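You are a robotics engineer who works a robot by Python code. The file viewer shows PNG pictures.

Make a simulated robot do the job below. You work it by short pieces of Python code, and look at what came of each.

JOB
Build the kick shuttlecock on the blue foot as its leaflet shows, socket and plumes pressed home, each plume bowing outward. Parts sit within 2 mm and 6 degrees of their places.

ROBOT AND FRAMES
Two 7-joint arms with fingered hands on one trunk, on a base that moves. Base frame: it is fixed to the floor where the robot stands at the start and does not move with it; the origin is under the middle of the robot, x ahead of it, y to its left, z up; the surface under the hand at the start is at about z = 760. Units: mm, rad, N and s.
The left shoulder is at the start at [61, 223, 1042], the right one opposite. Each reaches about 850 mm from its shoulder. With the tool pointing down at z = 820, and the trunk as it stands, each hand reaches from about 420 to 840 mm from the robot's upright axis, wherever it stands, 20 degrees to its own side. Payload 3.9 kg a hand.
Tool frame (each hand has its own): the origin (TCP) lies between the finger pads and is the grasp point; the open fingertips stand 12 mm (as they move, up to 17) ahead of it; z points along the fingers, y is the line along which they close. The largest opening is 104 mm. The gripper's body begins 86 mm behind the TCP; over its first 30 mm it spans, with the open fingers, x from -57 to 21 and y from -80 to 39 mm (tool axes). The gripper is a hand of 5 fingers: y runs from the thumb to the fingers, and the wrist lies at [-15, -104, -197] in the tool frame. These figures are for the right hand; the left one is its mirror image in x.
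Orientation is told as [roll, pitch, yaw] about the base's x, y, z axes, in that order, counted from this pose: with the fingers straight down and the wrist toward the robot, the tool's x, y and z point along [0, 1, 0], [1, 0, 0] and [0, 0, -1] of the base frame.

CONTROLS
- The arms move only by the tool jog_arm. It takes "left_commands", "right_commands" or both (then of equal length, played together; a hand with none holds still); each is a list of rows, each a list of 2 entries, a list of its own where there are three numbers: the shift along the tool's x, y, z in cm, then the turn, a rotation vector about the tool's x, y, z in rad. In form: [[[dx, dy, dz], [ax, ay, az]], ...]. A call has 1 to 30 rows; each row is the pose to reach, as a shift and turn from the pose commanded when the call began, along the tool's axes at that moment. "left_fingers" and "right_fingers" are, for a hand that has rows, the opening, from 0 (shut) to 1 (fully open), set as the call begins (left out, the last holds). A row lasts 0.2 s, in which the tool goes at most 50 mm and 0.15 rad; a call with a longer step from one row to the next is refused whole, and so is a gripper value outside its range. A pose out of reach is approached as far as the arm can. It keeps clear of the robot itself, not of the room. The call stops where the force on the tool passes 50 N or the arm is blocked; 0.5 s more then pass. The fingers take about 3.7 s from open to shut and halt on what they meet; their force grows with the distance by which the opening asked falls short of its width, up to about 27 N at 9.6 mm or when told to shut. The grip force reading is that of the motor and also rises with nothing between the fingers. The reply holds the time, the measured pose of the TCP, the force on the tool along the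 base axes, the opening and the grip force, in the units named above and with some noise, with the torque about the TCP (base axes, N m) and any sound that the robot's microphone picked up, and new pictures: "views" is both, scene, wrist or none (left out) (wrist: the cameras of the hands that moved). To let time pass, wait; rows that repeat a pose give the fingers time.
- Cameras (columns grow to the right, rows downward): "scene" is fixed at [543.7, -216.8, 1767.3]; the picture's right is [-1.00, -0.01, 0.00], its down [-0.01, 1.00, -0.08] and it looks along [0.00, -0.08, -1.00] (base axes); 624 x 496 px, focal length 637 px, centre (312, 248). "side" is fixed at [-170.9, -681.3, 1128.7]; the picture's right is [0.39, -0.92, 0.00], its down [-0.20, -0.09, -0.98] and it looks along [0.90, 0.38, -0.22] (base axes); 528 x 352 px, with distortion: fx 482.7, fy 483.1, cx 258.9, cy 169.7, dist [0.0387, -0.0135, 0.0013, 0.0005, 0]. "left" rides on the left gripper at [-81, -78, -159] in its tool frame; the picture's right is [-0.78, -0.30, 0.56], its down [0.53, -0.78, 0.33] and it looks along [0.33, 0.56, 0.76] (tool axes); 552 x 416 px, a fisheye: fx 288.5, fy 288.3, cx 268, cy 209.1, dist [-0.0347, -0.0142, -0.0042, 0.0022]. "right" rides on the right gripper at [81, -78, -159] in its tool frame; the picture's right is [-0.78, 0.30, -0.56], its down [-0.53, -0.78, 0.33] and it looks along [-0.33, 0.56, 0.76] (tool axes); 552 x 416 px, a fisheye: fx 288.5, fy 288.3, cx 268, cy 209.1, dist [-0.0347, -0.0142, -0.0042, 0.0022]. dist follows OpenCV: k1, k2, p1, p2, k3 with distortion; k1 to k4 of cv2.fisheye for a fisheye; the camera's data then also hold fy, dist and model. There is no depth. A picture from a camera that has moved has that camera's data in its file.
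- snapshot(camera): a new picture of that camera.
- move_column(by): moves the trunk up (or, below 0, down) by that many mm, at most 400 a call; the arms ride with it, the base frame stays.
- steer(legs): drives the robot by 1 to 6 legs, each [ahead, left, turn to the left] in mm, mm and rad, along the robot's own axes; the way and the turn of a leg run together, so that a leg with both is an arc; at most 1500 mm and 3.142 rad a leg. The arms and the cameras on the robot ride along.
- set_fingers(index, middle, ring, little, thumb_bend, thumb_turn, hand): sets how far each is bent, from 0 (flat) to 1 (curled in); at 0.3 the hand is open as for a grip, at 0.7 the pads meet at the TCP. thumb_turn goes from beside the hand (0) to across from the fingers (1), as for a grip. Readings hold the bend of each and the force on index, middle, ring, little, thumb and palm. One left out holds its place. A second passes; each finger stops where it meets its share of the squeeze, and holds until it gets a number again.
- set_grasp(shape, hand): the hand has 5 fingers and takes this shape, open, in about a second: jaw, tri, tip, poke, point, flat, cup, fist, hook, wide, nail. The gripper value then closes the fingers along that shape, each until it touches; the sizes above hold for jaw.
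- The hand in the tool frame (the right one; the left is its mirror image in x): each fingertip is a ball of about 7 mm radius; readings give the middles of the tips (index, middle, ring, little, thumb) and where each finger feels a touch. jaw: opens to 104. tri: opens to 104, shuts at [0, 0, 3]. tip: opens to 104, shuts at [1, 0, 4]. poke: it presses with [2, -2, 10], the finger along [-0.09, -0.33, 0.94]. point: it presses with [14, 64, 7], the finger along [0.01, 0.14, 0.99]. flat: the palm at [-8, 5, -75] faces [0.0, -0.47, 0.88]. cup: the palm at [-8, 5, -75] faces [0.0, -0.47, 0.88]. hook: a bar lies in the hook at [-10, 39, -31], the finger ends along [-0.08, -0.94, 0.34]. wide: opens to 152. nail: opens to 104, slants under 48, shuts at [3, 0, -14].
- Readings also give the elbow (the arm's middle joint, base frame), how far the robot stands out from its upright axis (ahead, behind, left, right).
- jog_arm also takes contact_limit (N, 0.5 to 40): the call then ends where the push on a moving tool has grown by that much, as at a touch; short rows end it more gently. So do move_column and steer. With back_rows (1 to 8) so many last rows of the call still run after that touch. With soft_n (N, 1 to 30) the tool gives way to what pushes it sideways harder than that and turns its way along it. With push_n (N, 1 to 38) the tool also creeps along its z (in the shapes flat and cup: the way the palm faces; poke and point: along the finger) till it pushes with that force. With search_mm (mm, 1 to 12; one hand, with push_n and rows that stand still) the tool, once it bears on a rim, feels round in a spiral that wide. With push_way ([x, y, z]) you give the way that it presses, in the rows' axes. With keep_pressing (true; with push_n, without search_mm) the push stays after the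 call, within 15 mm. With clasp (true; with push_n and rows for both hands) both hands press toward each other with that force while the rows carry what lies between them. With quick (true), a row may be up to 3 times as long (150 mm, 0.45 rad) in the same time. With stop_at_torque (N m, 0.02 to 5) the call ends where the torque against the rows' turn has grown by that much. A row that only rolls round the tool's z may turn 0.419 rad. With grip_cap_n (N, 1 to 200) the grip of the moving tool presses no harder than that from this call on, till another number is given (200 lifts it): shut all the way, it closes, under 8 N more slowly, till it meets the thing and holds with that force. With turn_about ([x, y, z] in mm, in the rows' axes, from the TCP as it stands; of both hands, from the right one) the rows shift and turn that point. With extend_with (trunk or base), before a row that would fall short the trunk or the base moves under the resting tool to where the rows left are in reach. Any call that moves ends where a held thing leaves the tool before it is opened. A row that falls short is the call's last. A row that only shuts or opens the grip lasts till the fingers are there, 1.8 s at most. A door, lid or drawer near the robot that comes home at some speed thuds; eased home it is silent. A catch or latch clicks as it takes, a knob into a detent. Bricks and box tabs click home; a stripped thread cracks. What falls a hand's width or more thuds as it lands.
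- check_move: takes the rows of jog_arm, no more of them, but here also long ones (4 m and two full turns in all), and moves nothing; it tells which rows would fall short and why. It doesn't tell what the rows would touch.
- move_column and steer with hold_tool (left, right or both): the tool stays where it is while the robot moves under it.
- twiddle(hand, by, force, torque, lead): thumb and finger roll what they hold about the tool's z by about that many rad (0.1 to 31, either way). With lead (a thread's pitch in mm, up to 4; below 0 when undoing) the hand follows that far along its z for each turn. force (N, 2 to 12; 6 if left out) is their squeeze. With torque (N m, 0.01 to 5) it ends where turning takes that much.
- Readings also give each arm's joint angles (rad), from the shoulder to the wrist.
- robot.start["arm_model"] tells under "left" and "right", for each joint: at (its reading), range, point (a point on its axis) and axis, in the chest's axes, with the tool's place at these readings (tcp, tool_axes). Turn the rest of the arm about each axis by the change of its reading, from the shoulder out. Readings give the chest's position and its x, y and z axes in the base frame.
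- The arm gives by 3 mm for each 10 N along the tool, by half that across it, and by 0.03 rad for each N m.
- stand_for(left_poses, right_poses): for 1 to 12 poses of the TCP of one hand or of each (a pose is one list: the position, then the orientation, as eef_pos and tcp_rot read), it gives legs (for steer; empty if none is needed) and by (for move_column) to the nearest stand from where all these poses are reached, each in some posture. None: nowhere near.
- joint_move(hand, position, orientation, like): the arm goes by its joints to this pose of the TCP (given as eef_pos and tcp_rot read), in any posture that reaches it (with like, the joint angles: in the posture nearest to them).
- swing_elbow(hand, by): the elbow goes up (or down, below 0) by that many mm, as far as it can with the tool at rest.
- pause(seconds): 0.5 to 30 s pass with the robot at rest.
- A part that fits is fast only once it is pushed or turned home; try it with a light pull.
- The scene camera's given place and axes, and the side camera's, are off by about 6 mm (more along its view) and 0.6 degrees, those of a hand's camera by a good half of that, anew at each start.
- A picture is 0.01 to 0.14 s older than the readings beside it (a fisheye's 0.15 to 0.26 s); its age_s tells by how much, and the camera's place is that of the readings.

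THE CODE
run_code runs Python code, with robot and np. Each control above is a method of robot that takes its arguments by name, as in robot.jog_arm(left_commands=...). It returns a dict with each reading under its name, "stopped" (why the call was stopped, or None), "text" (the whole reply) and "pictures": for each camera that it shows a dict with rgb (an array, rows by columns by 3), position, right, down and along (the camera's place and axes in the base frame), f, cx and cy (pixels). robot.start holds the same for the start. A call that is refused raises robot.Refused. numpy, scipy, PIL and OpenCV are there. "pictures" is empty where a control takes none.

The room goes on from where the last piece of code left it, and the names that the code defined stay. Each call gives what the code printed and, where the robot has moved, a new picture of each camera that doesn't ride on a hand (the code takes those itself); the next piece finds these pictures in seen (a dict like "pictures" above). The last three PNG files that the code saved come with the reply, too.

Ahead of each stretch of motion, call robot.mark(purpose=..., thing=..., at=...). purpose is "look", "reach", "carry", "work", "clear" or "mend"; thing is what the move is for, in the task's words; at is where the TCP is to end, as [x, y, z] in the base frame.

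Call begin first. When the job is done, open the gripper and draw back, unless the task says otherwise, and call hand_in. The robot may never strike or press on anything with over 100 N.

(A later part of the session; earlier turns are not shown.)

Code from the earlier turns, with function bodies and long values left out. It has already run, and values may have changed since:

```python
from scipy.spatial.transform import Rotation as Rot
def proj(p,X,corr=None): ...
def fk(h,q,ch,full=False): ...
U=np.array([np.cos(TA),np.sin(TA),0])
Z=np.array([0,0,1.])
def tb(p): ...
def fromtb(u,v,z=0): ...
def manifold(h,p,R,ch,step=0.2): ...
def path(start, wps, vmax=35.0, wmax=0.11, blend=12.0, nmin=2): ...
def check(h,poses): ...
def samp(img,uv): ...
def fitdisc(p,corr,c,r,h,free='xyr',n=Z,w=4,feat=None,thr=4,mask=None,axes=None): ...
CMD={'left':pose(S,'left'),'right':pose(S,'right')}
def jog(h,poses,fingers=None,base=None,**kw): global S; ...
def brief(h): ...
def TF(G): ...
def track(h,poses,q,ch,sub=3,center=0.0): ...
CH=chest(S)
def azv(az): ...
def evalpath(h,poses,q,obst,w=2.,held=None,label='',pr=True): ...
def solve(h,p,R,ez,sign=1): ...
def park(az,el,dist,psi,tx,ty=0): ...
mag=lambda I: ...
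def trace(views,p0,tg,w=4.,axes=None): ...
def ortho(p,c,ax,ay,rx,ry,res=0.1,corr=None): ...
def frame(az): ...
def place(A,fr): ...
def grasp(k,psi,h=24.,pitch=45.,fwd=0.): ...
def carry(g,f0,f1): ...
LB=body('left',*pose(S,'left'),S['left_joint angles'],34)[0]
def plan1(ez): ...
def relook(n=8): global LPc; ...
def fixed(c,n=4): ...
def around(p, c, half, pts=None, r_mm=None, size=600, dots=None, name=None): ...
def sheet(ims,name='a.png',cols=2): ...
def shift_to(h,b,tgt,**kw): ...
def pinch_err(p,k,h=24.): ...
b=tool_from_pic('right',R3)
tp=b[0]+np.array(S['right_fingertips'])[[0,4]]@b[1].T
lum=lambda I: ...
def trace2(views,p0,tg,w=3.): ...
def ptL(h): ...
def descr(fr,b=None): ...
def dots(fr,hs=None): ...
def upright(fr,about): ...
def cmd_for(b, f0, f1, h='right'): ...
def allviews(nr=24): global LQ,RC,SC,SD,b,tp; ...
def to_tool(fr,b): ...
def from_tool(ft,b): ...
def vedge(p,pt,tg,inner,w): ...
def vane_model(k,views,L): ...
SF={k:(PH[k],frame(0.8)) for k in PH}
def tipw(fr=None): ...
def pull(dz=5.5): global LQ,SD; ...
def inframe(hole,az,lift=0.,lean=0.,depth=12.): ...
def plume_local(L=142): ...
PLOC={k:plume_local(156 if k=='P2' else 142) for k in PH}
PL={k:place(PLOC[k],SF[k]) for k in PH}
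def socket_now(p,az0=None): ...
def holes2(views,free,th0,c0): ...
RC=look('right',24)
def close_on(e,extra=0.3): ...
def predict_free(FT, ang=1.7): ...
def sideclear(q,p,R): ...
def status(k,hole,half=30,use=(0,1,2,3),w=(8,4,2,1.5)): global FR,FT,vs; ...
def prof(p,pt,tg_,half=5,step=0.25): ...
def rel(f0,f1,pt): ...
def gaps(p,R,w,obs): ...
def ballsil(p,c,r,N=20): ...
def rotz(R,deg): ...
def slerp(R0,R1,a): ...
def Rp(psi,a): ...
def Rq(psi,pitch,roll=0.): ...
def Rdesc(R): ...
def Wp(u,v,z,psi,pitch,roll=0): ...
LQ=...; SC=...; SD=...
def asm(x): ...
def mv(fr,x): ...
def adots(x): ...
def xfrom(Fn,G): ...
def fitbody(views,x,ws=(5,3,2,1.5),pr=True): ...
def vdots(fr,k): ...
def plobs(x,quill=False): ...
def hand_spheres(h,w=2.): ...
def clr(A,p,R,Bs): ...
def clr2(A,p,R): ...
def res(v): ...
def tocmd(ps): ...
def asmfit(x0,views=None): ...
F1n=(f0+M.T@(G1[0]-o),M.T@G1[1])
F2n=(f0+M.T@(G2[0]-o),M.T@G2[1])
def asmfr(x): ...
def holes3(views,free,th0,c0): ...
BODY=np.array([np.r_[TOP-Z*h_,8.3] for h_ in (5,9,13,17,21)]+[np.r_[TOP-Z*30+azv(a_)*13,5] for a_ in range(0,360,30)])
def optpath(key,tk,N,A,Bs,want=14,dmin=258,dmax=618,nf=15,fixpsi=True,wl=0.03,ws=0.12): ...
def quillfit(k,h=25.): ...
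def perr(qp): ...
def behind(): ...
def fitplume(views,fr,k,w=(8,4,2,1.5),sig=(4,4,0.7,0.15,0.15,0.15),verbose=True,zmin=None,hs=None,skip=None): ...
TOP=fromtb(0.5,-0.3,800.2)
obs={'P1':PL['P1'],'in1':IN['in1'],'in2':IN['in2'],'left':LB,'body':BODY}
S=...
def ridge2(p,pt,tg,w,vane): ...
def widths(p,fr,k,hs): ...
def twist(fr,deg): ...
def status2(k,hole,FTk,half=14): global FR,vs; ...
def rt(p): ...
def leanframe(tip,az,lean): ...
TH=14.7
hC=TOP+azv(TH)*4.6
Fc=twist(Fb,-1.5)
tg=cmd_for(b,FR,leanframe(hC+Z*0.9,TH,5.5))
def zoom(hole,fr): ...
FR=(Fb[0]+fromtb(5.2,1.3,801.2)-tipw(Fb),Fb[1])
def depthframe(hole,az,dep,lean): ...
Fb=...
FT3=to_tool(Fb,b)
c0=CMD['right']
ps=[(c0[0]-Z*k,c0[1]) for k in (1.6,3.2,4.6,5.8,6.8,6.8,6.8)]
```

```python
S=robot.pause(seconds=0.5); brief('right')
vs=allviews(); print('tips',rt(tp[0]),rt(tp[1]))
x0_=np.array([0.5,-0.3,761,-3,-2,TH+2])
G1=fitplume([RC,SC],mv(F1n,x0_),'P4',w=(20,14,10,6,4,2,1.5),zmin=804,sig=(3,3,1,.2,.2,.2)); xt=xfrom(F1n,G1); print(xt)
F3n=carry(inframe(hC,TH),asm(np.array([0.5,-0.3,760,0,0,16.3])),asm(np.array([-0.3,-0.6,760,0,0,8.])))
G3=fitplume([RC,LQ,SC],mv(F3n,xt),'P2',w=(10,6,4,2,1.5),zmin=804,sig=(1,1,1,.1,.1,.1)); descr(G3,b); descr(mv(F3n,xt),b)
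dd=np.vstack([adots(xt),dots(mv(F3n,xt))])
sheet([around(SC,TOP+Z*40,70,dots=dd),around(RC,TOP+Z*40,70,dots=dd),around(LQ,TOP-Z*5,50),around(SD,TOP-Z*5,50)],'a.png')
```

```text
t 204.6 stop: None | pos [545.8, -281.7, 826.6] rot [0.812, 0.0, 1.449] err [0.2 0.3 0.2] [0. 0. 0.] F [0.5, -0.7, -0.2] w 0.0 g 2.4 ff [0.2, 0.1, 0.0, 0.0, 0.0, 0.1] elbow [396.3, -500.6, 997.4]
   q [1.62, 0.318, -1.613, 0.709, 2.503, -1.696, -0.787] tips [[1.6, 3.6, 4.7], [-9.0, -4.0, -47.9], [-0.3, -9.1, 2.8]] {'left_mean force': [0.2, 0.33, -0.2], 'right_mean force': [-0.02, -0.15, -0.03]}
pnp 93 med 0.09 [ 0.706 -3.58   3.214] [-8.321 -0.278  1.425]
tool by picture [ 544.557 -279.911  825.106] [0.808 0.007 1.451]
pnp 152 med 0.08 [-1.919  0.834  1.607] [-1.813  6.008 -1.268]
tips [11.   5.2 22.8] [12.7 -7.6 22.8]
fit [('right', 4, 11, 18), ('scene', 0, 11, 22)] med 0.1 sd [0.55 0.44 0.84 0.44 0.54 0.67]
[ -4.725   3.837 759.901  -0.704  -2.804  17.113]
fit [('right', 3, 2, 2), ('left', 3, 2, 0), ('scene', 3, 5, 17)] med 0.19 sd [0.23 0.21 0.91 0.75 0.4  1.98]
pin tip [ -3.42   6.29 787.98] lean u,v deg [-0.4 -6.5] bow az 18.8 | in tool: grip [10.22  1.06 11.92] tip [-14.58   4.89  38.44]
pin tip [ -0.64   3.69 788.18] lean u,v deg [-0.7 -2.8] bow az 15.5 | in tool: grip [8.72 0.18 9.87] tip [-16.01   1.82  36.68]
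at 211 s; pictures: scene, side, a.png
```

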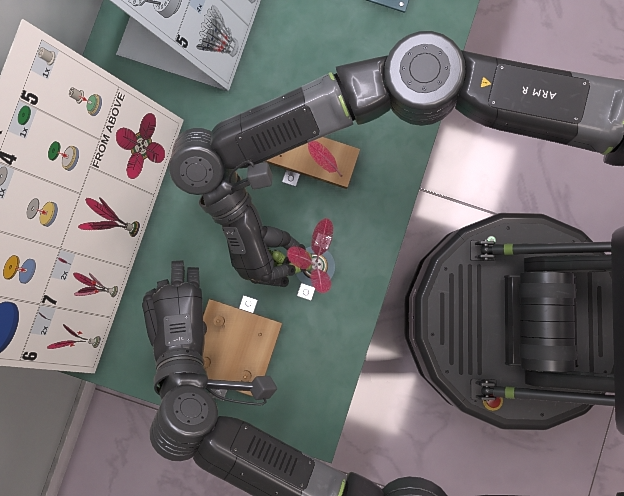

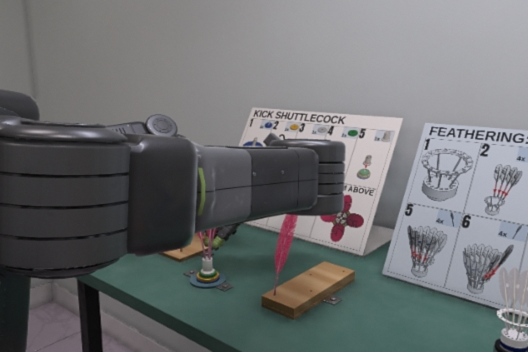

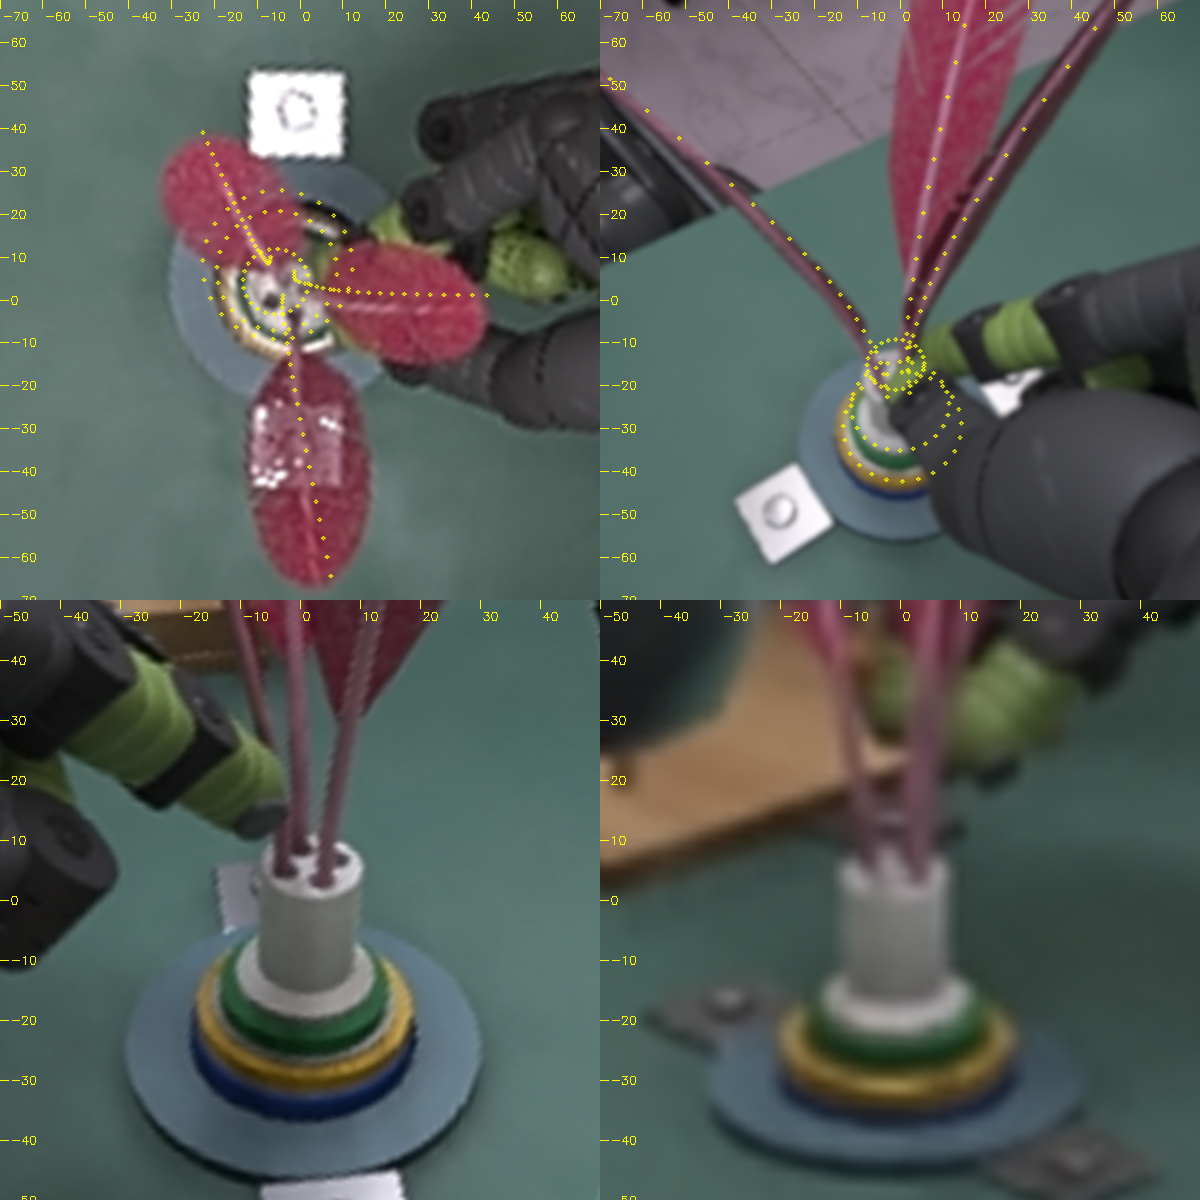

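```python
er,et=azv(TH),azv(TH+90)
robot.mark(purpose='mend',thing='third plume (grip again for the pull check)',at=[float(x) for x in (b[0]+Z*1.5).round()])
c0=CMD['right']; d=Z*1.5+et*0.5
jog('right',[(c0[0]+d,c0[1])]*6,fingers=0.12); brief('right')
vs=allviews(); print('tips',rt(tp[0]),rt(tp[1]))
x0_=np.array([0.5,-0.3,760,0,0,TH+2])
G1=fitplume([RC,SC],mv(F1n,x0_),'P4',w=(20,14,10,6,4,2,1.5),zmin=804,sig=(1,1,1,.2,.2,.2)); xt=xfrom(F1n,G1); print(xt)
G3=fitplume([RC,LQ,SC],mv(F3n,xt),'P2',w=(6,4,2,1.5),zmin=804,sig=(1,1,1,.1,.1,.1)); descr(G3,b); descr(mv(F3n,xt),b)
dd=np.vstack([adots(xt),dots(mv(F3n,xt))])
sheet([around(SC,TOP+Z*40,70,dots=dd),around(RC,TOP+Z*40,70,dots=dd),around(LQ,TOP-Z*5,50),around(SD,TOP-Z*5,50)],'a.png')
```

```text
t 212.3 stop: None | pos [545.1, -282.8, 828.1] rot [0.812, 0.0, 1.449] err [-0.5 -1.3  0.2] [0. 0. 0.] F [0.3, -0.1, -0.4] w 13.3 g 0.1 ff [0.0, 0.0, 0.0, 0.0, 0.0, 0.0] elbow [394.8, -498.7, 1000.6]
   q [1.621, 0.318, -1.611, 0.71, 2.503, -1.696, -0.784] tips [[1.3, 15.2, 3.4], [-9.1, -4.3, -46.7], [0.7, -14.7, 2.9]] {'left_mean force': [-0.1, 0.06, -0.17], 'right_mean force': [-0.07, 0.1, 0.08]}
pnp 98 med 0.09 [-0.29  -2.127  2.69 ] [-4.654  3.071 -1.139]
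tool by picture [ 544.257 -279.892  825.658] [0.807 0.003 1.449]
pnp 148 med 0.13 [-1.854  0.902  1.64 ] [-1.649  5.948 -1.392]
tips [12.7 16.9 24. ] [ 11.3 -13.   24. ]
fit [('right', 3, 11, 22), ('scene', 2, 11, 22)] med 0.06 sd [0.45 0.22 0.54 0.3  0.45 0.63]
[  0.467  -0.603 760.019   0.14    0.235  16.432]
fit [('right', 0, 10, 0), ('left', 0, 2, 0), ('scene', 2, 10, 22)] med 0.09 sd [0.35 0.21 1.17 1.   0.2  2.71]
pin tip [  5.45   1.07 787.45] lean u,v deg [ 0.3 -0.4] bow az 15.2 | in tool: grip [ 3.14 -2.12  5.93] tip [-20.91  -1.99  33.41]
pin tip [  4.98   0.69 788.2 ] lean u,v deg [0.1 0.2] bow az 14.8 | in tool: grip [ 4.06 -2.02  5.8 ] tip [-20.    -2.28  33.27]
at 212 s; pictures: scene, side, a.png
```

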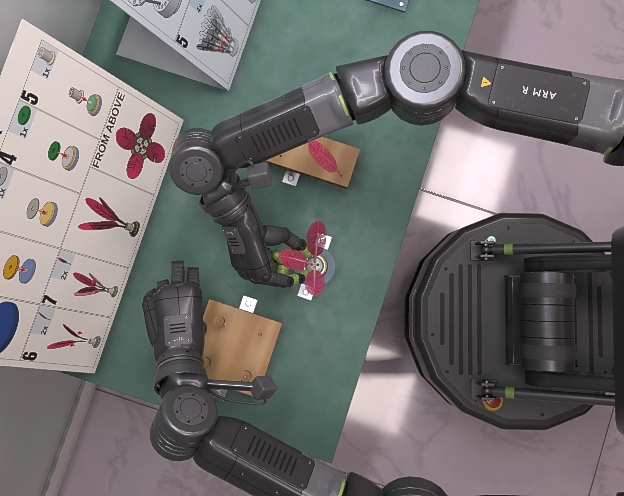

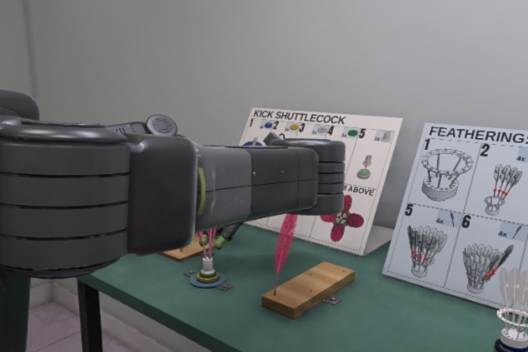

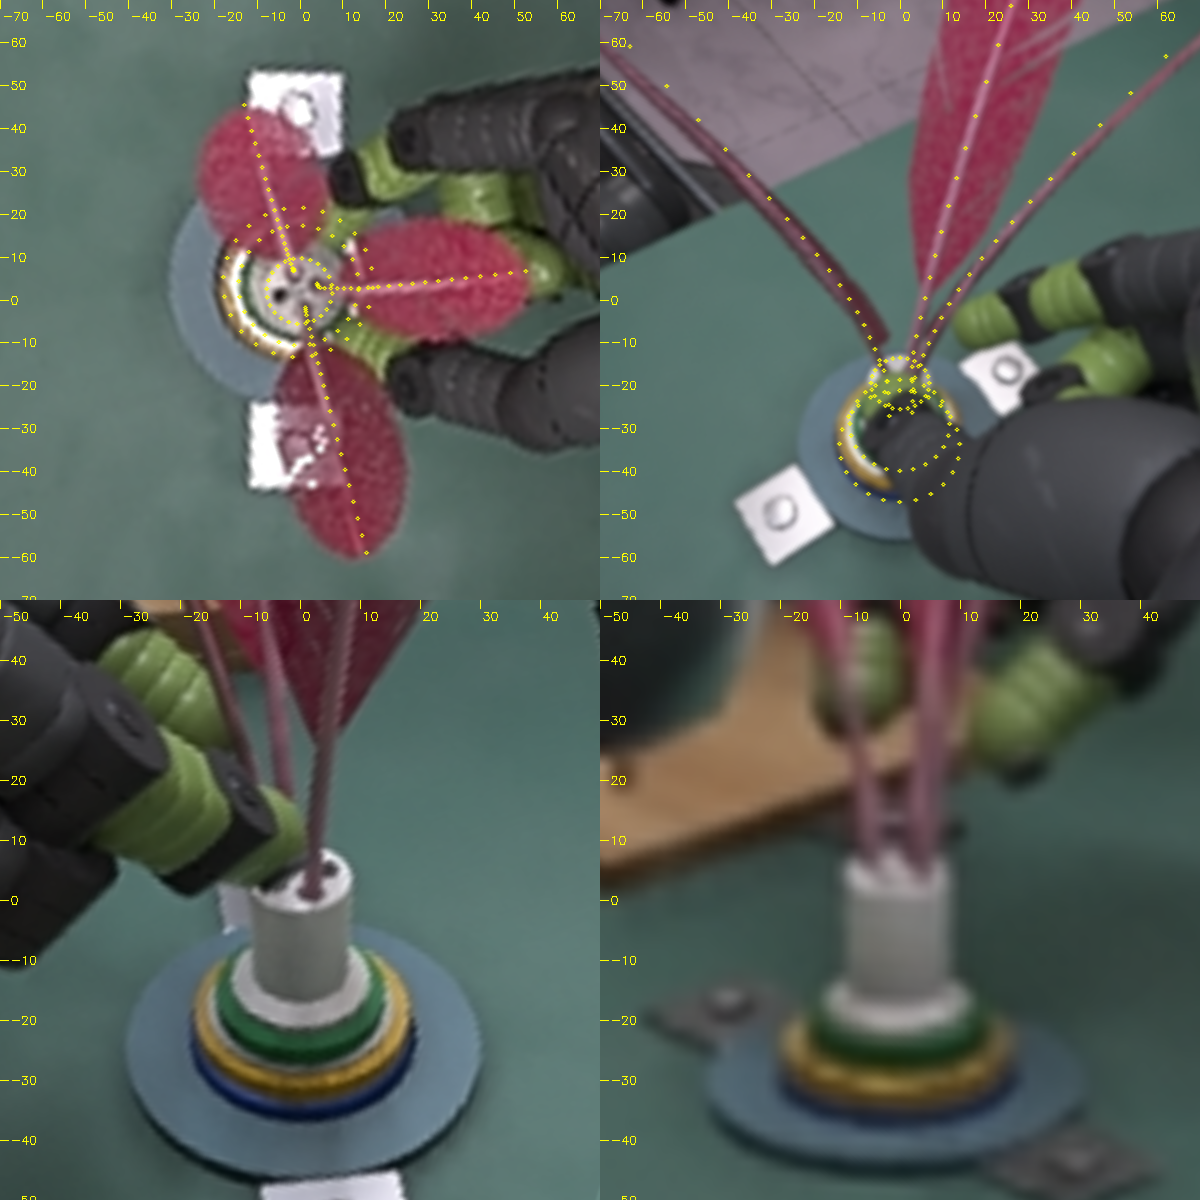

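```python
c0=CMD['right']; d=-er*1.8-et*1.2; L_rest=LQ; vs_rest=vs
jog('right',[(c0[0]+d*k,c0[1]) for k in (0.4,0.8,1,1,1,1,1,1)],fingers=0.0,grip_cap_n=4); brief('right')
if S.get('right_touch') and S['right_touch'][0] and S['right_touch'][4]:
    behind()
vs=allviews(); print('tips',rt(tp[0]),rt(tp[1]))
G1=fitplume([RC,SC],mv(F1n,x0_),'P4',w=(20,14,10,6,4,2,1.5),zmin=804,sig=(1,1,1,.2,.2,.2)); xt=xfrom(F1n,G1); print(xt)
sheet([around(SC,TOP+Z*40,70),around(RC,TOP+Z*40,70),around(LQ,TOP-Z*5,50),around(SD,TOP-Z*5,50)],'a.png')
```

```text
t 214.9 stop: None | pos [542.4, -282.7, 828.9] rot [0.812, 0.0, 1.449] err [-1.4 -0.1  1. ] [0. 0. 0.] F [-0.2, 0.8, 1.3] w 0.0 g 3.0 ff [0.0, 0.0, 0.1, 0.0, 0.0, 0.1] elbow [395.4, -503.9, 998.9]
   q [1.621, 0.332, -1.609, 0.735, 2.501, -1.688, -0.777] tips [[2.4, 3.0, 3.9], [-8.5, -3.5, -51.6], [-0.8, -4.5, 3.4]] {'left_mean force': [-0.03, -0.09, 0.04], 'right_mean force': [0.27, -0.15, 0.18]}
pnp 94 med 0.08 [-0.448 -2.193  2.214] [-4.803  1.251  0.684]
tool by picture [ 542.188 -280.861  826.328] [0.807 0.004 1.45 ]
pnp 153 med 0.13 [-1.985  0.803  1.677] [-2.202  6.499 -1.338]
tips [ 8.7  3.7 25.2] [10.7 -4.  23.2]
fit [('right', 3, 11, 17), ('scene', 0, 8, 22)] med 0.11 sd [0.81 0.66 1.33 0.63 0.84 0.67]
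[ -0.5     0.756 762.387  -3.649  -2.854  16.237]
at 215 s; pictures: scene, side, a.png
```

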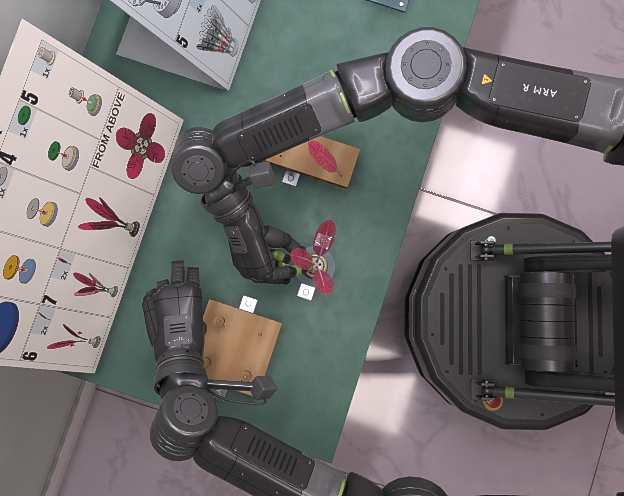

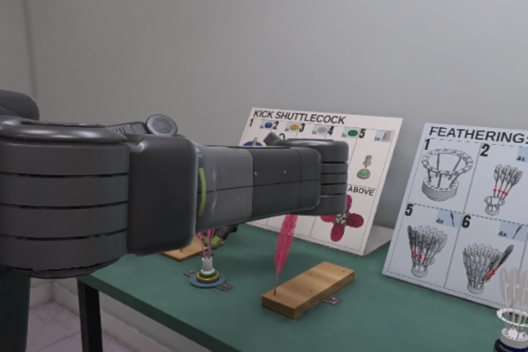

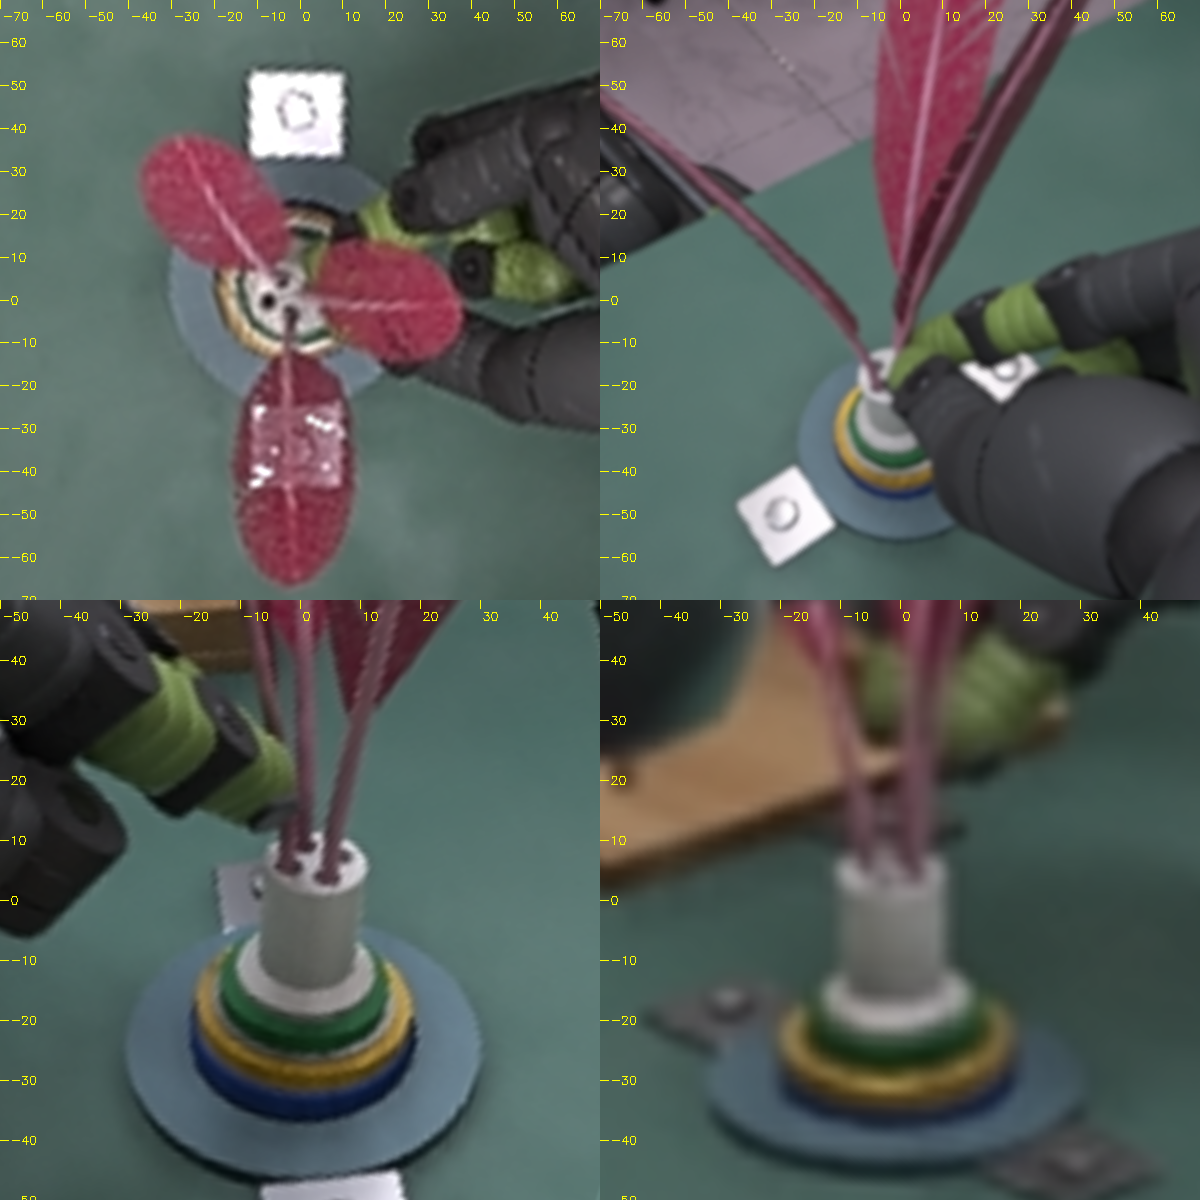

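```python
def vanecent(p,fr,k):
    # centroid of the outer half of a vane in the scene picture, on a level plane at its height
    pt=fr[0]+fr[1]@ptL(115)[0]; bw=fr[1][:,0]*[1,1,0]; bw/=np.linalg.norm(bw); g=np.arange(-30,30,0.25); X_,Y_=np.meshgrid(g,g); Q=pt+X_[...,None]*bw+Y_[...,None]*np.cross(Z,bw)
    m=mag(samp(p['rgb'],proj(p,Q.reshape(-1,3),p['corr']))).reshape(X_.shape)>8
    xm=X_[m&(np.abs(Y_)<12)].max(); m&=(X_>xm-9)&(np.abs(Y_)<20); return Q[m].mean(0)
for lab,p,x_ in (('free',vs_rest[2],np.array([0.47,-0.5,760,0.1,0.2,16.4])),('pushed',SC,np.array([0.2,0.2,761.5,-4,-2.6,16.3]))):
    cs=[vanecent(p,mv(Fn,x_),k) for Fn,k in ((F1n,'P4'),(F2n,'P3'),(F3n,'P2'))]; m=(cs[0]+cs[1])/2; a_=cs[0]-cs[1]; a_/=np.linalg.norm(a_); r=cs[2]-m
    print(lab,'1-2',np.linalg.norm(cs[0]-cs[1]).round(2),'3 radial',np.linalg.norm(r-a_*(r@a_)).round(2),'tangential',(r@a_).round(2))
xn=np.array([0.5,-0.4,760,0,0,16.3]); IN=plobs(xn); IN['in3']=place(PLOC['P2'],mv(F3n,xn))
g4=grasp('P1',183,26,45,fwd=0); pre4=(g4[0]+U*16+Z*3,g4[1])
xb=np.r_[tb(b[0]+er*14),Rdesc(b[1])]; xb[3]%=360; xe=np.r_[tb(pre4[0]),Rdesc(pre4[1])]; xe[3]%=360; print(xb,xe)
Bs=np.vstack([IN['in1'],IN['in2'],IN['in3'],PL['P1'],BODY,LB]); A3,n3=hand_spheres('right',16.)
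key=[xb,[50,5,822,190,46,0],[62,-50,815,186,45,0],[55,-120,812,183,45,0],xe]
XW=optpath(key,[0,2,5,9,12],12,A3[::2],Bs,want=15,nf=25)
ps=[Wp(*x_) for x_ in XW]; q0=np.array(S['right_joint angles']); tr=track('right',ps,q0,CH,center=0.0)
for x_,(p,R_),(q,ok) in zip(XW,ps,tr):
    cc=clr(A3,p,R_,Bs); print(x_.round(1),cc.min().round(1),n3[cc.argmin()],ok,q.round(2),fk('right',q,CH,True)[2][3][2].round())
obs={'P1':PL['P1'],**IN,'left':LB,'body':BODY}
evalpath('right',ps,q0,obs,w=16); check('right',ps)
```

```text
free 1-2 89.6 3 radial 44.2 tangential 0.47
pushed 1-2 89.47 3 radial 44.38 tangential 0.64
[ 26.419   6.897 826.328 190.5    43.8     0.2  ] [  29.967 -145.697  808.713  184.2     45.      -1.2  ]
[ 26.4   6.9 826.3 190.5  43.8   0.2] 12.3 thumb True [ 1.62  0.23 -1.61  0.52  2.49 -1.77 -0.85] 998.0
[ 33.9  -2.4 822.7 188.2  45.6   0.1] 12.9 index True [ 1.62  0.29 -1.61  0.59  2.49 -1.72 -0.84] 999.0
[ 41.  -12.9 819.7 186.8  46.6  -0.1] 18.6 index True [ 1.62  0.32 -1.61  0.61  2.48 -1.7  -0.85] 998.0
[ 47.3 -24.7 816.9 185.9  47.   -0.2] 27.6 index True [ 1.61  0.35 -1.61  0.61  2.48 -1.7  -0.86] 998.0
[ 52.2 -37.4 814.6 185.4  47.1  -0.4] 37.9 index True [ 1.61  0.37 -1.61  0.6   2.48 -1.71 -0.88] 997.0
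[ 55.7 -50.9 812.4 185.1  47.   -0.5] 46.5 index True [ 1.6   0.39 -1.61  0.59  2.48 -1.73 -0.9 ] 995.0
[ 58.  -64.7 810.4 185.   46.8  -0.7] 53.3 index True [ 1.6   0.41 -1.61  0.58  2.48 -1.74 -0.92] 994.0
[ 58.8 -78.9 808.5 184.9  46.5  -0.8] 51.3 thumb True [ 1.59  0.43 -1.61  0.59  2.48 -1.76 -0.94] 993.0
[ 58.  -93.  807.  184.9  46.2  -1. ] 43.9 thumb True [ 1.59  0.47 -1.61  0.61  2.48 -1.77 -0.94] 992.0
[  55.1 -107.1  806.   184.8   45.9   -1.1] 36.6 thumb True [ 1.58  0.51 -1.61  0.65  2.48 -1.76 -0.95] 992.0
[  49.8 -120.7  805.7  184.7   45.6   -1.2] 28.3 thumb True [ 1.58  0.56 -1.61  0.72  2.48 -1.75 -0.94] 992.0
[  41.7 -133.7  806.5  184.5   45.3   -1.2] 18.8 thumb True [ 1.58  0.63 -1.61  0.81  2.49 -1.73 -0.92] 994.0
[  30.  -145.7  808.7  184.2   45.    -1.2] 9.2 index True [ 1.58  0.7  -1.61  0.91  2.49 -1.7  -0.89] 996.0
 13 ik True margin 0.19 j 6 elbow [ -86. -370.  965.] {'table': (36.2, 'thumb', 10), 'stand': (18.2, 'thumb', 10), 'leaf2': (41.0, 'wrist', 9), 'P1': (9.2, 'index', 12), 'in1': (15.6, 'index', 0), 'in2': (15.1, 'thumb', 0), 'in3': (12.3, 'thumb', 0), 'left': (33.5, 'palm', 0), 'body': (23.8, 'index', 1)}
every row is in reach
at 215 s; pictures: scene, side
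```

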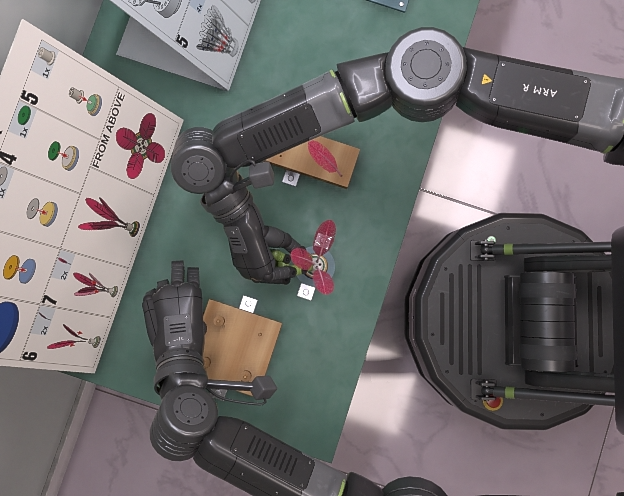

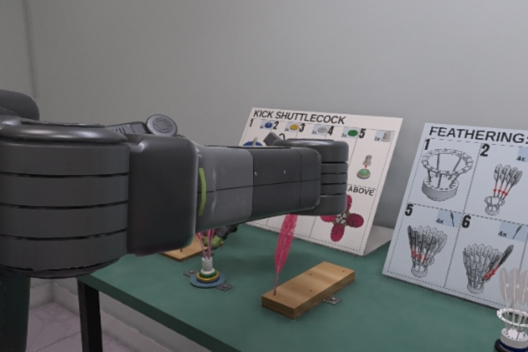

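```python
hD=TOP+azv(TH+180)*4.6
g4=grasp('P1',181,25.5,45,fwd=1); FT4=to_tool(SF['P1'],g4)
# expected: the pinch tips the plume forward by about 3 degrees
gp=FT4[0]+FT4[1]@ptL(25)[0]; Mx=Rot.from_rotvec(FT4[1][:,1]*np.radians(-2)).as_matrix(); FT4=(gp+Mx@(FT4[0]-gp),Mx@FT4[1]); held=place(PLOC['P1'],FT4)
hov4=carry(g4,from_tool(FT4,g4),leanframe(hD+azv(TH+180)*9+Z*6,TH+180,5.5)); tin4=carry(g4,from_tool(FT4,g4),inframe(hD,TH+180)); print(tb(hov4[0]),Rdesc(hov4[1]))
for t in (hov4,tin4):
    for s in sorted(manifold('right',*t,CH,0.2),key=lambda s:s[2][2]):
        if s[0]>-0.05 and s[1][5]<0: print(round(s[0],2),s[1].round(2),tb(s[2]).round())
    print()
qg=solve('right',*g4,996); print(qg.round(2))
xg=np.r_[tb(g4[0]),Rdesc(g4[1])]; xg[3]%=360; xv=np.r_[tb(hov4[0]),Rdesc(hov4[1])]; xv[3]+=360
key=np.array([xg+[0,0,20,0,0,0],[10,-150,890,200,52,0],[-5,-160,950,240,62,5],[-30,-150,975,285,62,5],[-60,-110,965,325,56,5],[-72,-50,915,360,47,2],[-50,-16,865,374,41,0],xv]); tk=[0,4,9,15,20,25,28,30]
X_=np.array([np.interp(np.arange(31),tk,key[:,i]) for i in range(6)]).T; ps4=[Wp(*x_) for x_ in X_]
tr=track('right',ps4,qg,CH,center=0.0)
for x_,(q,ok) in zip(X_,tr): print(x_.round(),ok,q.round(2),tb(fk('right',q,CH,True)[2][3]).round())
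evalpath('right',ps4,qg,{**IN,'left':LB,'body':BODY},w=2,held=held)
```

```text
[-22.839  -7.55  845.357] [15.3 42.3 -0.4]
0.02 [ 0.5  -0.28 -0.69  2.01 -1.18 -1.99  1.86] [-309. -130.  750.]
0.03 [ 0.42 -0.37 -0.63  2.01 -1.27 -1.87  1.81] [-340. -112.  753.]
0.03 [ 2.    0.1  -2.05  2.01  1.18 -1.98 -2.52] [ -76. -181. 1113.]
0.14 [ 2.09  0.05 -2.13  2.01  1.26 -1.87 -2.48] [ -88. -167. 1142.]
0.25 [ 2.19 -0.02 -2.22  2.01  1.34 -1.75 -2.45] [-104. -151. 1169.]
0.27 [ 2.27 -0.09 -2.29  2.01  1.41 -1.63 -2.42] [-124. -133. 1193.]
0.2 [ 2.36 -0.17 -2.37  2.01  1.48 -1.51 -2.41] [-148. -114. 1213.]
0.13 [ 2.44 -0.26 -2.43  2.01  1.55 -1.38 -2.4 ] [-174.  -94. 1230.]
0.05 [ 2.52 -0.35 -2.5   2.01  1.62 -1.25 -2.4 ] [-204.  -75. 1241.]
-0.05 [ 2.59 -0.45 -2.55  2.01  1.7  -1.13 -2.42] [-234.  -55. 1247.]

0.05 [ 0.5  -0.34 -0.6   1.94 -1.17 -1.95  1.8 ] [-314. -114.  757.]
-0.03 [ 0.43 -0.43 -0.54  1.94 -1.25 -1.84  1.76] [-342.  -95.  762.]
-0.01 [ 1.88  0.16 -1.95  1.94  1.11 -2.02 -2.69] [ -65. -199. 1077.]
0.09 [ 1.98  0.12 -2.05  1.94  1.2  -1.92 -2.64] [ -73. -187. 1106.]
0.2 [ 2.07  0.07 -2.14  1.94  1.28 -1.81 -2.6 ] [ -83. -173. 1134.]
0.31 [ 2.16  0.01 -2.23  1.94  1.36 -1.69 -2.57] [ -98. -157. 1161.]
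0.26 [ 2.25 -0.07 -2.31  1.94  1.43 -1.58 -2.55] [-117. -139. 1185.]
0.18 [ 2.33 -0.15 -2.39  1.94  1.5  -1.45 -2.54] [-139. -120. 1205.]
0.1 [ 2.4  -0.23 -2.46  1.94  1.58 -1.33 -2.54] [-163. -100. 1221.]
0.03 [ 2.48 -0.33 -2.53  1.94  1.66 -1.21 -2.54] [-191.  -79. 1233.]
-0.03 [ 2.54 -0.42 -2.6   1.94  1.74 -1.08 -2.56] [-219.  -59. 1239.]

[ 1.55  0.78 -1.57  1.06  2.47 -1.61 -0.81]
[  15. -146.  825.  181.   45.   -0.] True [ 1.58  0.79 -1.57  1.09  2.48 -1.63 -0.78] [ -91. -399. 1001.]
[  14. -147.  841.  186.   47.   -0.] True [ 1.62  0.77 -1.56  1.09  2.46 -1.69 -0.8 ] [ -87. -393. 1010.]
[  12. -148.  857.  191.   48.   -0.] True [ 1.66  0.75 -1.56  1.09  2.44 -1.74 -0.83] [ -83. -387. 1019.]
[  11. -149.  874.  195.   50.   -0.] True [ 1.69  0.74 -1.56  1.09  2.42 -1.8  -0.86] [ -81. -381. 1028.]
[  10. -150.  890.  200.   52.    0.] True [ 1.73  0.72 -1.55  1.09  2.41 -1.85 -0.89] [ -78. -375. 1037.]
[   7. -152.  902.  208.   54.    1.] True [ 1.76  0.68 -1.55  1.09  2.38 -1.93 -0.96] [ -74. -364. 1045.]
[   4. -154.  914.  216.   56.    2.] True [ 1.79  0.65 -1.55  1.11  2.34 -1.99 -1.03] [ -71. -355. 1054.]
[   1. -156.  926.  224.   58.    3.] True [ 1.91  0.63 -1.71  1.14  2.4  -2.   -1.17] [ -72. -348. 1083.]
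[  -2. -158.  938.  232.   60.    4.] True [ 2.02  0.6  -1.85  1.18  2.44 -2.   -1.31] [ -75. -341. 1111.]
[  -5. -160.  950.  240.   62.    5.] True [ 2.11  0.57 -1.95  1.22  2.46 -2.   -1.44] [ -80. -335. 1136.]
[  -9. -158.  954.  248.   62.    5.] True [ 2.18  0.52 -2.06  1.25  2.49 -2.   -1.57] [ -84. -323. 1156.]
[ -13. -157.  958.  255.   62.    5.] True [ 2.24  0.48 -2.13  1.29  2.5  -2.   -1.69] [ -89. -311. 1173.]
[ -18. -155.  962.  262.   62.    5.] True [ 2.29  0.44 -2.18  1.33  2.49 -2.   -1.8 ] [ -94. -301. 1187.]
[ -22. -153.  967.  270.   62.    5.] True [ 2.33  0.41 -2.21  1.38  2.47 -2.   -1.9 ] [-100. -293. 1199.]
[ -26. -152.  971.  278.   62.    5.] True [ 2.36  0.39 -2.22  1.44  2.44 -2.   -1.99] [-105. -288. 1210.]
[ -30. -150.  975.  285.   62.    5.] True [ 2.39  0.37 -2.21  1.49  2.4  -2.   -2.07] [-110. -285. 1218.]
[ -36. -142.  973.  293.   61.    5.] True [ 2.4   0.34 -2.19  1.56  2.35 -1.99 -2.12] [-112. -276. 1222.]
[ -42. -134.  971.  301.   60.    5.] True [ 2.41  0.32 -2.17  1.62  2.3  -1.98 -2.17] [-114. -267. 1226.]
[ -48. -126.  969.  309.   58.    5.] True [ 2.42  0.29 -2.14  1.69  2.24 -1.97 -2.21] [-117. -260. 1230.]
[ -54. -118.  967.  317.   57.    5.] True [ 2.43  0.27 -2.11  1.76  2.19 -1.96 -2.26] [-120. -253. 1234.]
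[ -60. -110.  965.  325.   56.    5.] True [ 2.44  0.25 -2.09  1.84  2.13 -1.94 -2.3 ] [-123. -248. 1238.]
[-62. -98. 955. 332.  54.   4.] True [ 2.43  0.21 -2.08  1.89  2.07 -1.92 -2.32] [-123. -233. 1237.]
[-65. -86. 945. 339.  52.   4.] True [ 2.41  0.17 -2.07  1.93  2.   -1.89 -2.34] [-124. -219. 1235.]
[-67. -74. 935. 346.  51.   3.] True [ 2.4   0.13 -2.06  1.98  1.92 -1.87 -2.35] [-125. -206. 1233.]
[-70. -62. 925. 353.  49.   3.] True [ 2.39  0.09 -2.07  2.03  1.84 -1.84 -2.36] [-126. -193. 1231.]
[-72. -50. 915. 360.  47.   2.] True [ 2.38  0.05 -2.07  2.08  1.76 -1.81 -2.37] [-128. -180. 1228.]
[-65. -39. 898. 365.  45.   1.] True [ 2.35  0.01 -2.11  2.09  1.66 -1.79 -2.36] [-126. -166. 1219.]
[-57. -27. 882. 369.  43.   1.] True [ 2.32 -0.03 -2.15  2.09  1.56 -1.76 -2.36] [-125. -152. 1208.]
[-50. -16. 865. 374.  41.   0.] True [ 2.29 -0.07 -2.21  2.1   1.46 -1.73 -2.35] [-124. -139. 1198.]
[-36. -12. 855. 375.  42.  -0.] True [ 2.26 -0.06 -2.24  2.05  1.42 -1.7  -2.39] [-120. -140. 1191.]
[-23.  -8. 845. 375.  42.  -0.] True [ 2.24 -0.06 -2.27  2.01  1.38 -1.68 -2.43] [-116. -140. 1184.]
 31 ik True margin 0.01 j 6 elbow [-113. -142. 1181.] {'stand': (37.6, 'thumb', 0), 'in1': (7.7, 'thumb', 30), 'in2': (8.7, 'index', 30), 'in3': (15.7, 'held', 30), 'body': (7.8, 'held', 30)}
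at 215 s; pictures: none, as the robot has not moved
```

```python
pre4=(g4[0]+U*15+Z*3,g4[1]); xe=np.r_[tb(pre4[0]),Rdesc(pre4[1])]; xe[3]%=360
XW=XW+np.outer(np.linspace(0,1,len(XW))**2,xe-XW[-1]); ps=[Wp(*x_) for x_ in XW]
c0=CMD['right']; off=c0[0]-b[0]; dR=b[1].T@c0[1]; print(off)
robot.mark(purpose='clear',thing='third plume',at=[float(x) for x in ps[0][0].round()])
jog('right',tocmd([(b[0]+er*k,b[1]) for k in (1.5,3.5,6,9.5,14)]))
print(S['stopped'],S['right_finger forces'])
robot.mark(purpose='reach',thing='fourth plume',at=[float(x) for x in g4[0].round()])
off=np.array([0.3,-1.8,1.3])
if not S['stopped'] and max(S['right_finger forces'])<0.4:
    jog('right',tocmd(ps[1:]+[ps[-1]]*3),fingers=0.15)
brief('right')
vs=allviews(16); FS,qp=quillfit('P1'); print(tb(qp),tb(SF['P1'][0]+SF['P1'][1]@ptL(25)[0])); e,n=perr(qp)
G1=fitplume(vs,mv(F1n,xn),'P4',w=(10,6,4,2,1.5),zmin=804,sig=(1,1,1,.2,.2,.2)); xt=xfrom(F1n,G1); print(xt)
sheet([around(SC,TOP+Z*40,70),around(LQ,TOP-Z*5,50),around(RC,qp,40,dots=dots(FS)),around(SD,qp,40,dots=dots(FS))],'a.png')
```

```text
[ 1.581 -1.753  1.572]
None [0.1, 0.1, 0.0, 0.1, 0.0, 0.1]
t 220.6 stop: None | pos [514.8, -430.4, 807.2] rot [0.789, -0.016, 1.29] err [ 0.7 -0.4 -2. ] [ 4. -3. -1.] F [0.1, 0.2, 0.1] w 16.5 g 0.1 ff [0.0, 0.0, 0.1, 0.0, 0.0, 0.1] elbow [331.9, -621.8, 995.8]
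   q [1.581, 0.742, -1.607, 0.974, 2.499, -1.651, -0.846] tips [[0.3, 17.3, 4.2], [-9.4, -3.2, -49.0], [0.4, -15.0, 2.8]] {'left_mean force': [0.05, 0.03, 0.1], 'right_mean force': [0.12, -0.15, 0.04]}
pnp 192 med 0.08 [-1.456 -2.928  2.684] [-5.282  3.925 -0.955]
tool by picture [ 512.71  -428.112  806.751] [ 0.783 -0.011  1.29 ]
pnp 195 med 0.13 [-1.734  0.891  1.52 ] [-1.455  5.307 -0.849]
fit [('right', 9, 11, 0), ('scene', 9, 10, 22), ('side', 9, 5, 7)] med 0.1 sd [0.08 0.11 0.05 0.53 0.08 1.45]
pin tip [   4.37 -146.72  765.51] lean u,v deg [ 4.9 -0.4] bow az 1.2 
[  10.817 -146.942  802.5  ] [  10.999 -146.916  802.5  ]
along -6.43 y 1.20 ahead 13.38
fit [('right', 3, 7, 9), ('left', 0, 2, 0), ('scene', 0, 9, 19)] med 0.13 sd [0.68 0.12 1.07 1.34 0.64 3.18]
[  3.887 -13.208 760.263  -0.928   5.644  18.234]
at 221 s; pictures: scene, side, a.png
```

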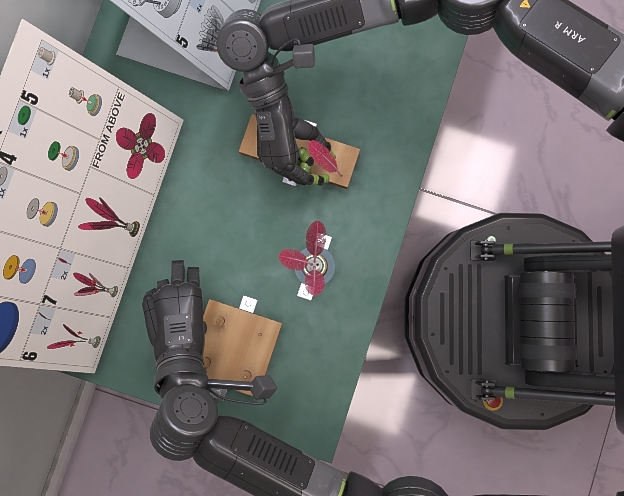

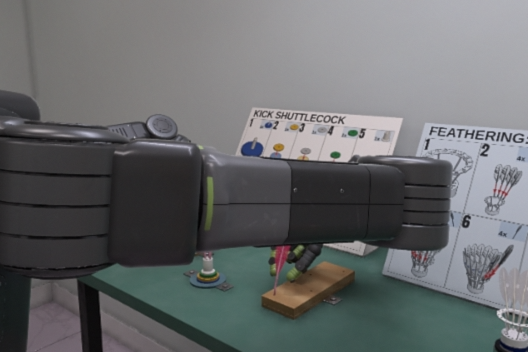

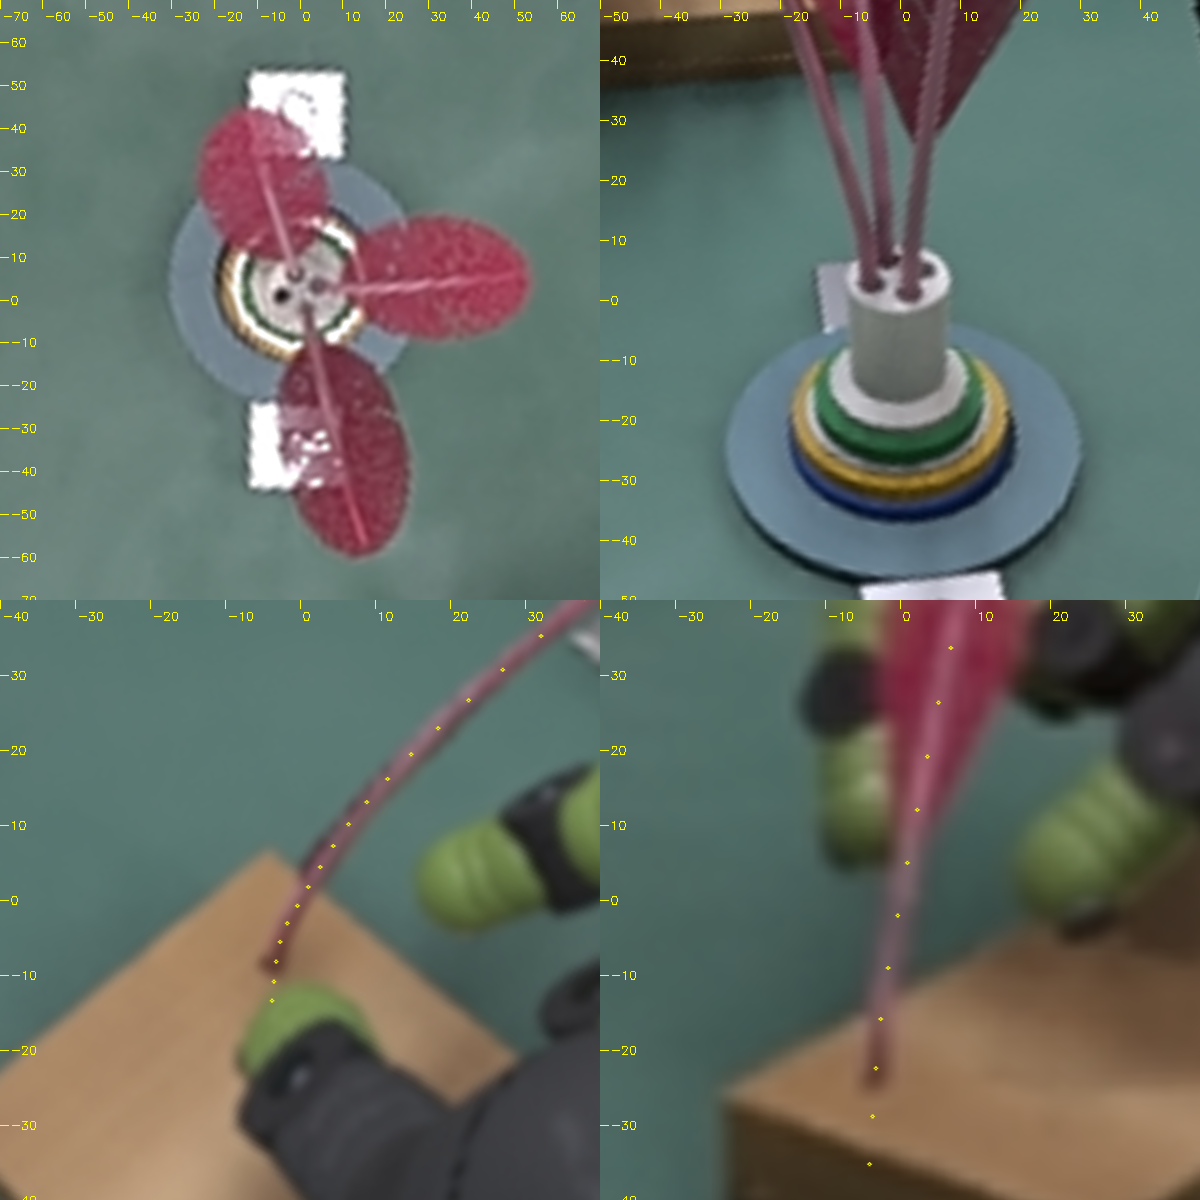

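```python
cS,th=holes2([(SC,[1]),(LQ,[1])],[0,180],TH,TOP); print('hole D',tb(cS+azv(th+180)*4.6))
cS,th=holes2([(SC,[1])],[0,180],TH,TOP); print('hole D scene',tb(cS+azv(th+180)*4.6),tb(hD))
print(tb(fitdisc(LQ,LQ['corr'],TOP-Z*25.6,15,0,'xy',w=3,feat=lambda I:I[...,1]-I[...,0]*0.5,mask=lambda q,d,n:n)['c']))
vs_three=vs
qp=FS[0]+FS[1]@ptL(25.5)[0]; e,n=perr(qp); c0=CMD['right']; d=e-n*0.6
jog('right',[(c0[0]+d*k,c0[1]) for k in (0.35,0.75,1,1,1,1)]); brief('right')
vs=allviews(16); e,n=perr(qp)
sheet([around(p,qp,30,dots=np.vstack([dots(FS)]+[ballsil(p,t_,7) for t_ in tp])) for p in (SC,RC,LQ,SD)],'a.png')
```

```text
hole D [ -3.679  -1.617 800.2  ]
hole D scene [ -3.825  -1.722 800.2  ] [ -3.949  -1.467 800.2  ]
[  0.698  -0.34  774.6  ]
along -5.91 y 1.21 ahead 13.39
t 221.9 stop: None | pos [501.2, -424.0, 807.6] rot [0.789, -0.016, 1.29] err [0.2 1.  0.2] [ 4. -3. -1.] F [0.1, 0.4, 0.8] w 16.5 g 0.1 ff [0.1, 0.0, 0.0, 0.0, 0.1, 0.0] elbow [322.5, -633.9, 995.8]
   q [1.573, 0.787, -1.6, 1.079, 2.492, -1.602, -0.813] tips [[0.3, 17.3, 4.2], [-9.4, -3.2, -49.0], [0.4, -15.0, 2.8]] {'left_mean force': [0.02, 0.12, 0.04], 'right_mean force': [0.21, 0.17, 0.22]}
pnp 192 med 0.09 [-1.098 -3.158  3.083] [-7.37   4.393 -0.395]
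tool by picture [ 500.184 -422.208  805.1  ] [ 0.782 -0.01   1.29 ]
pnp 199 med 0.13 [-1.758  0.93   1.503] [-1.529  5.138 -0.904]
along -0.27 y -0.97 ahead 0.83
at 222 s; pictures: scene, side, a.png
```

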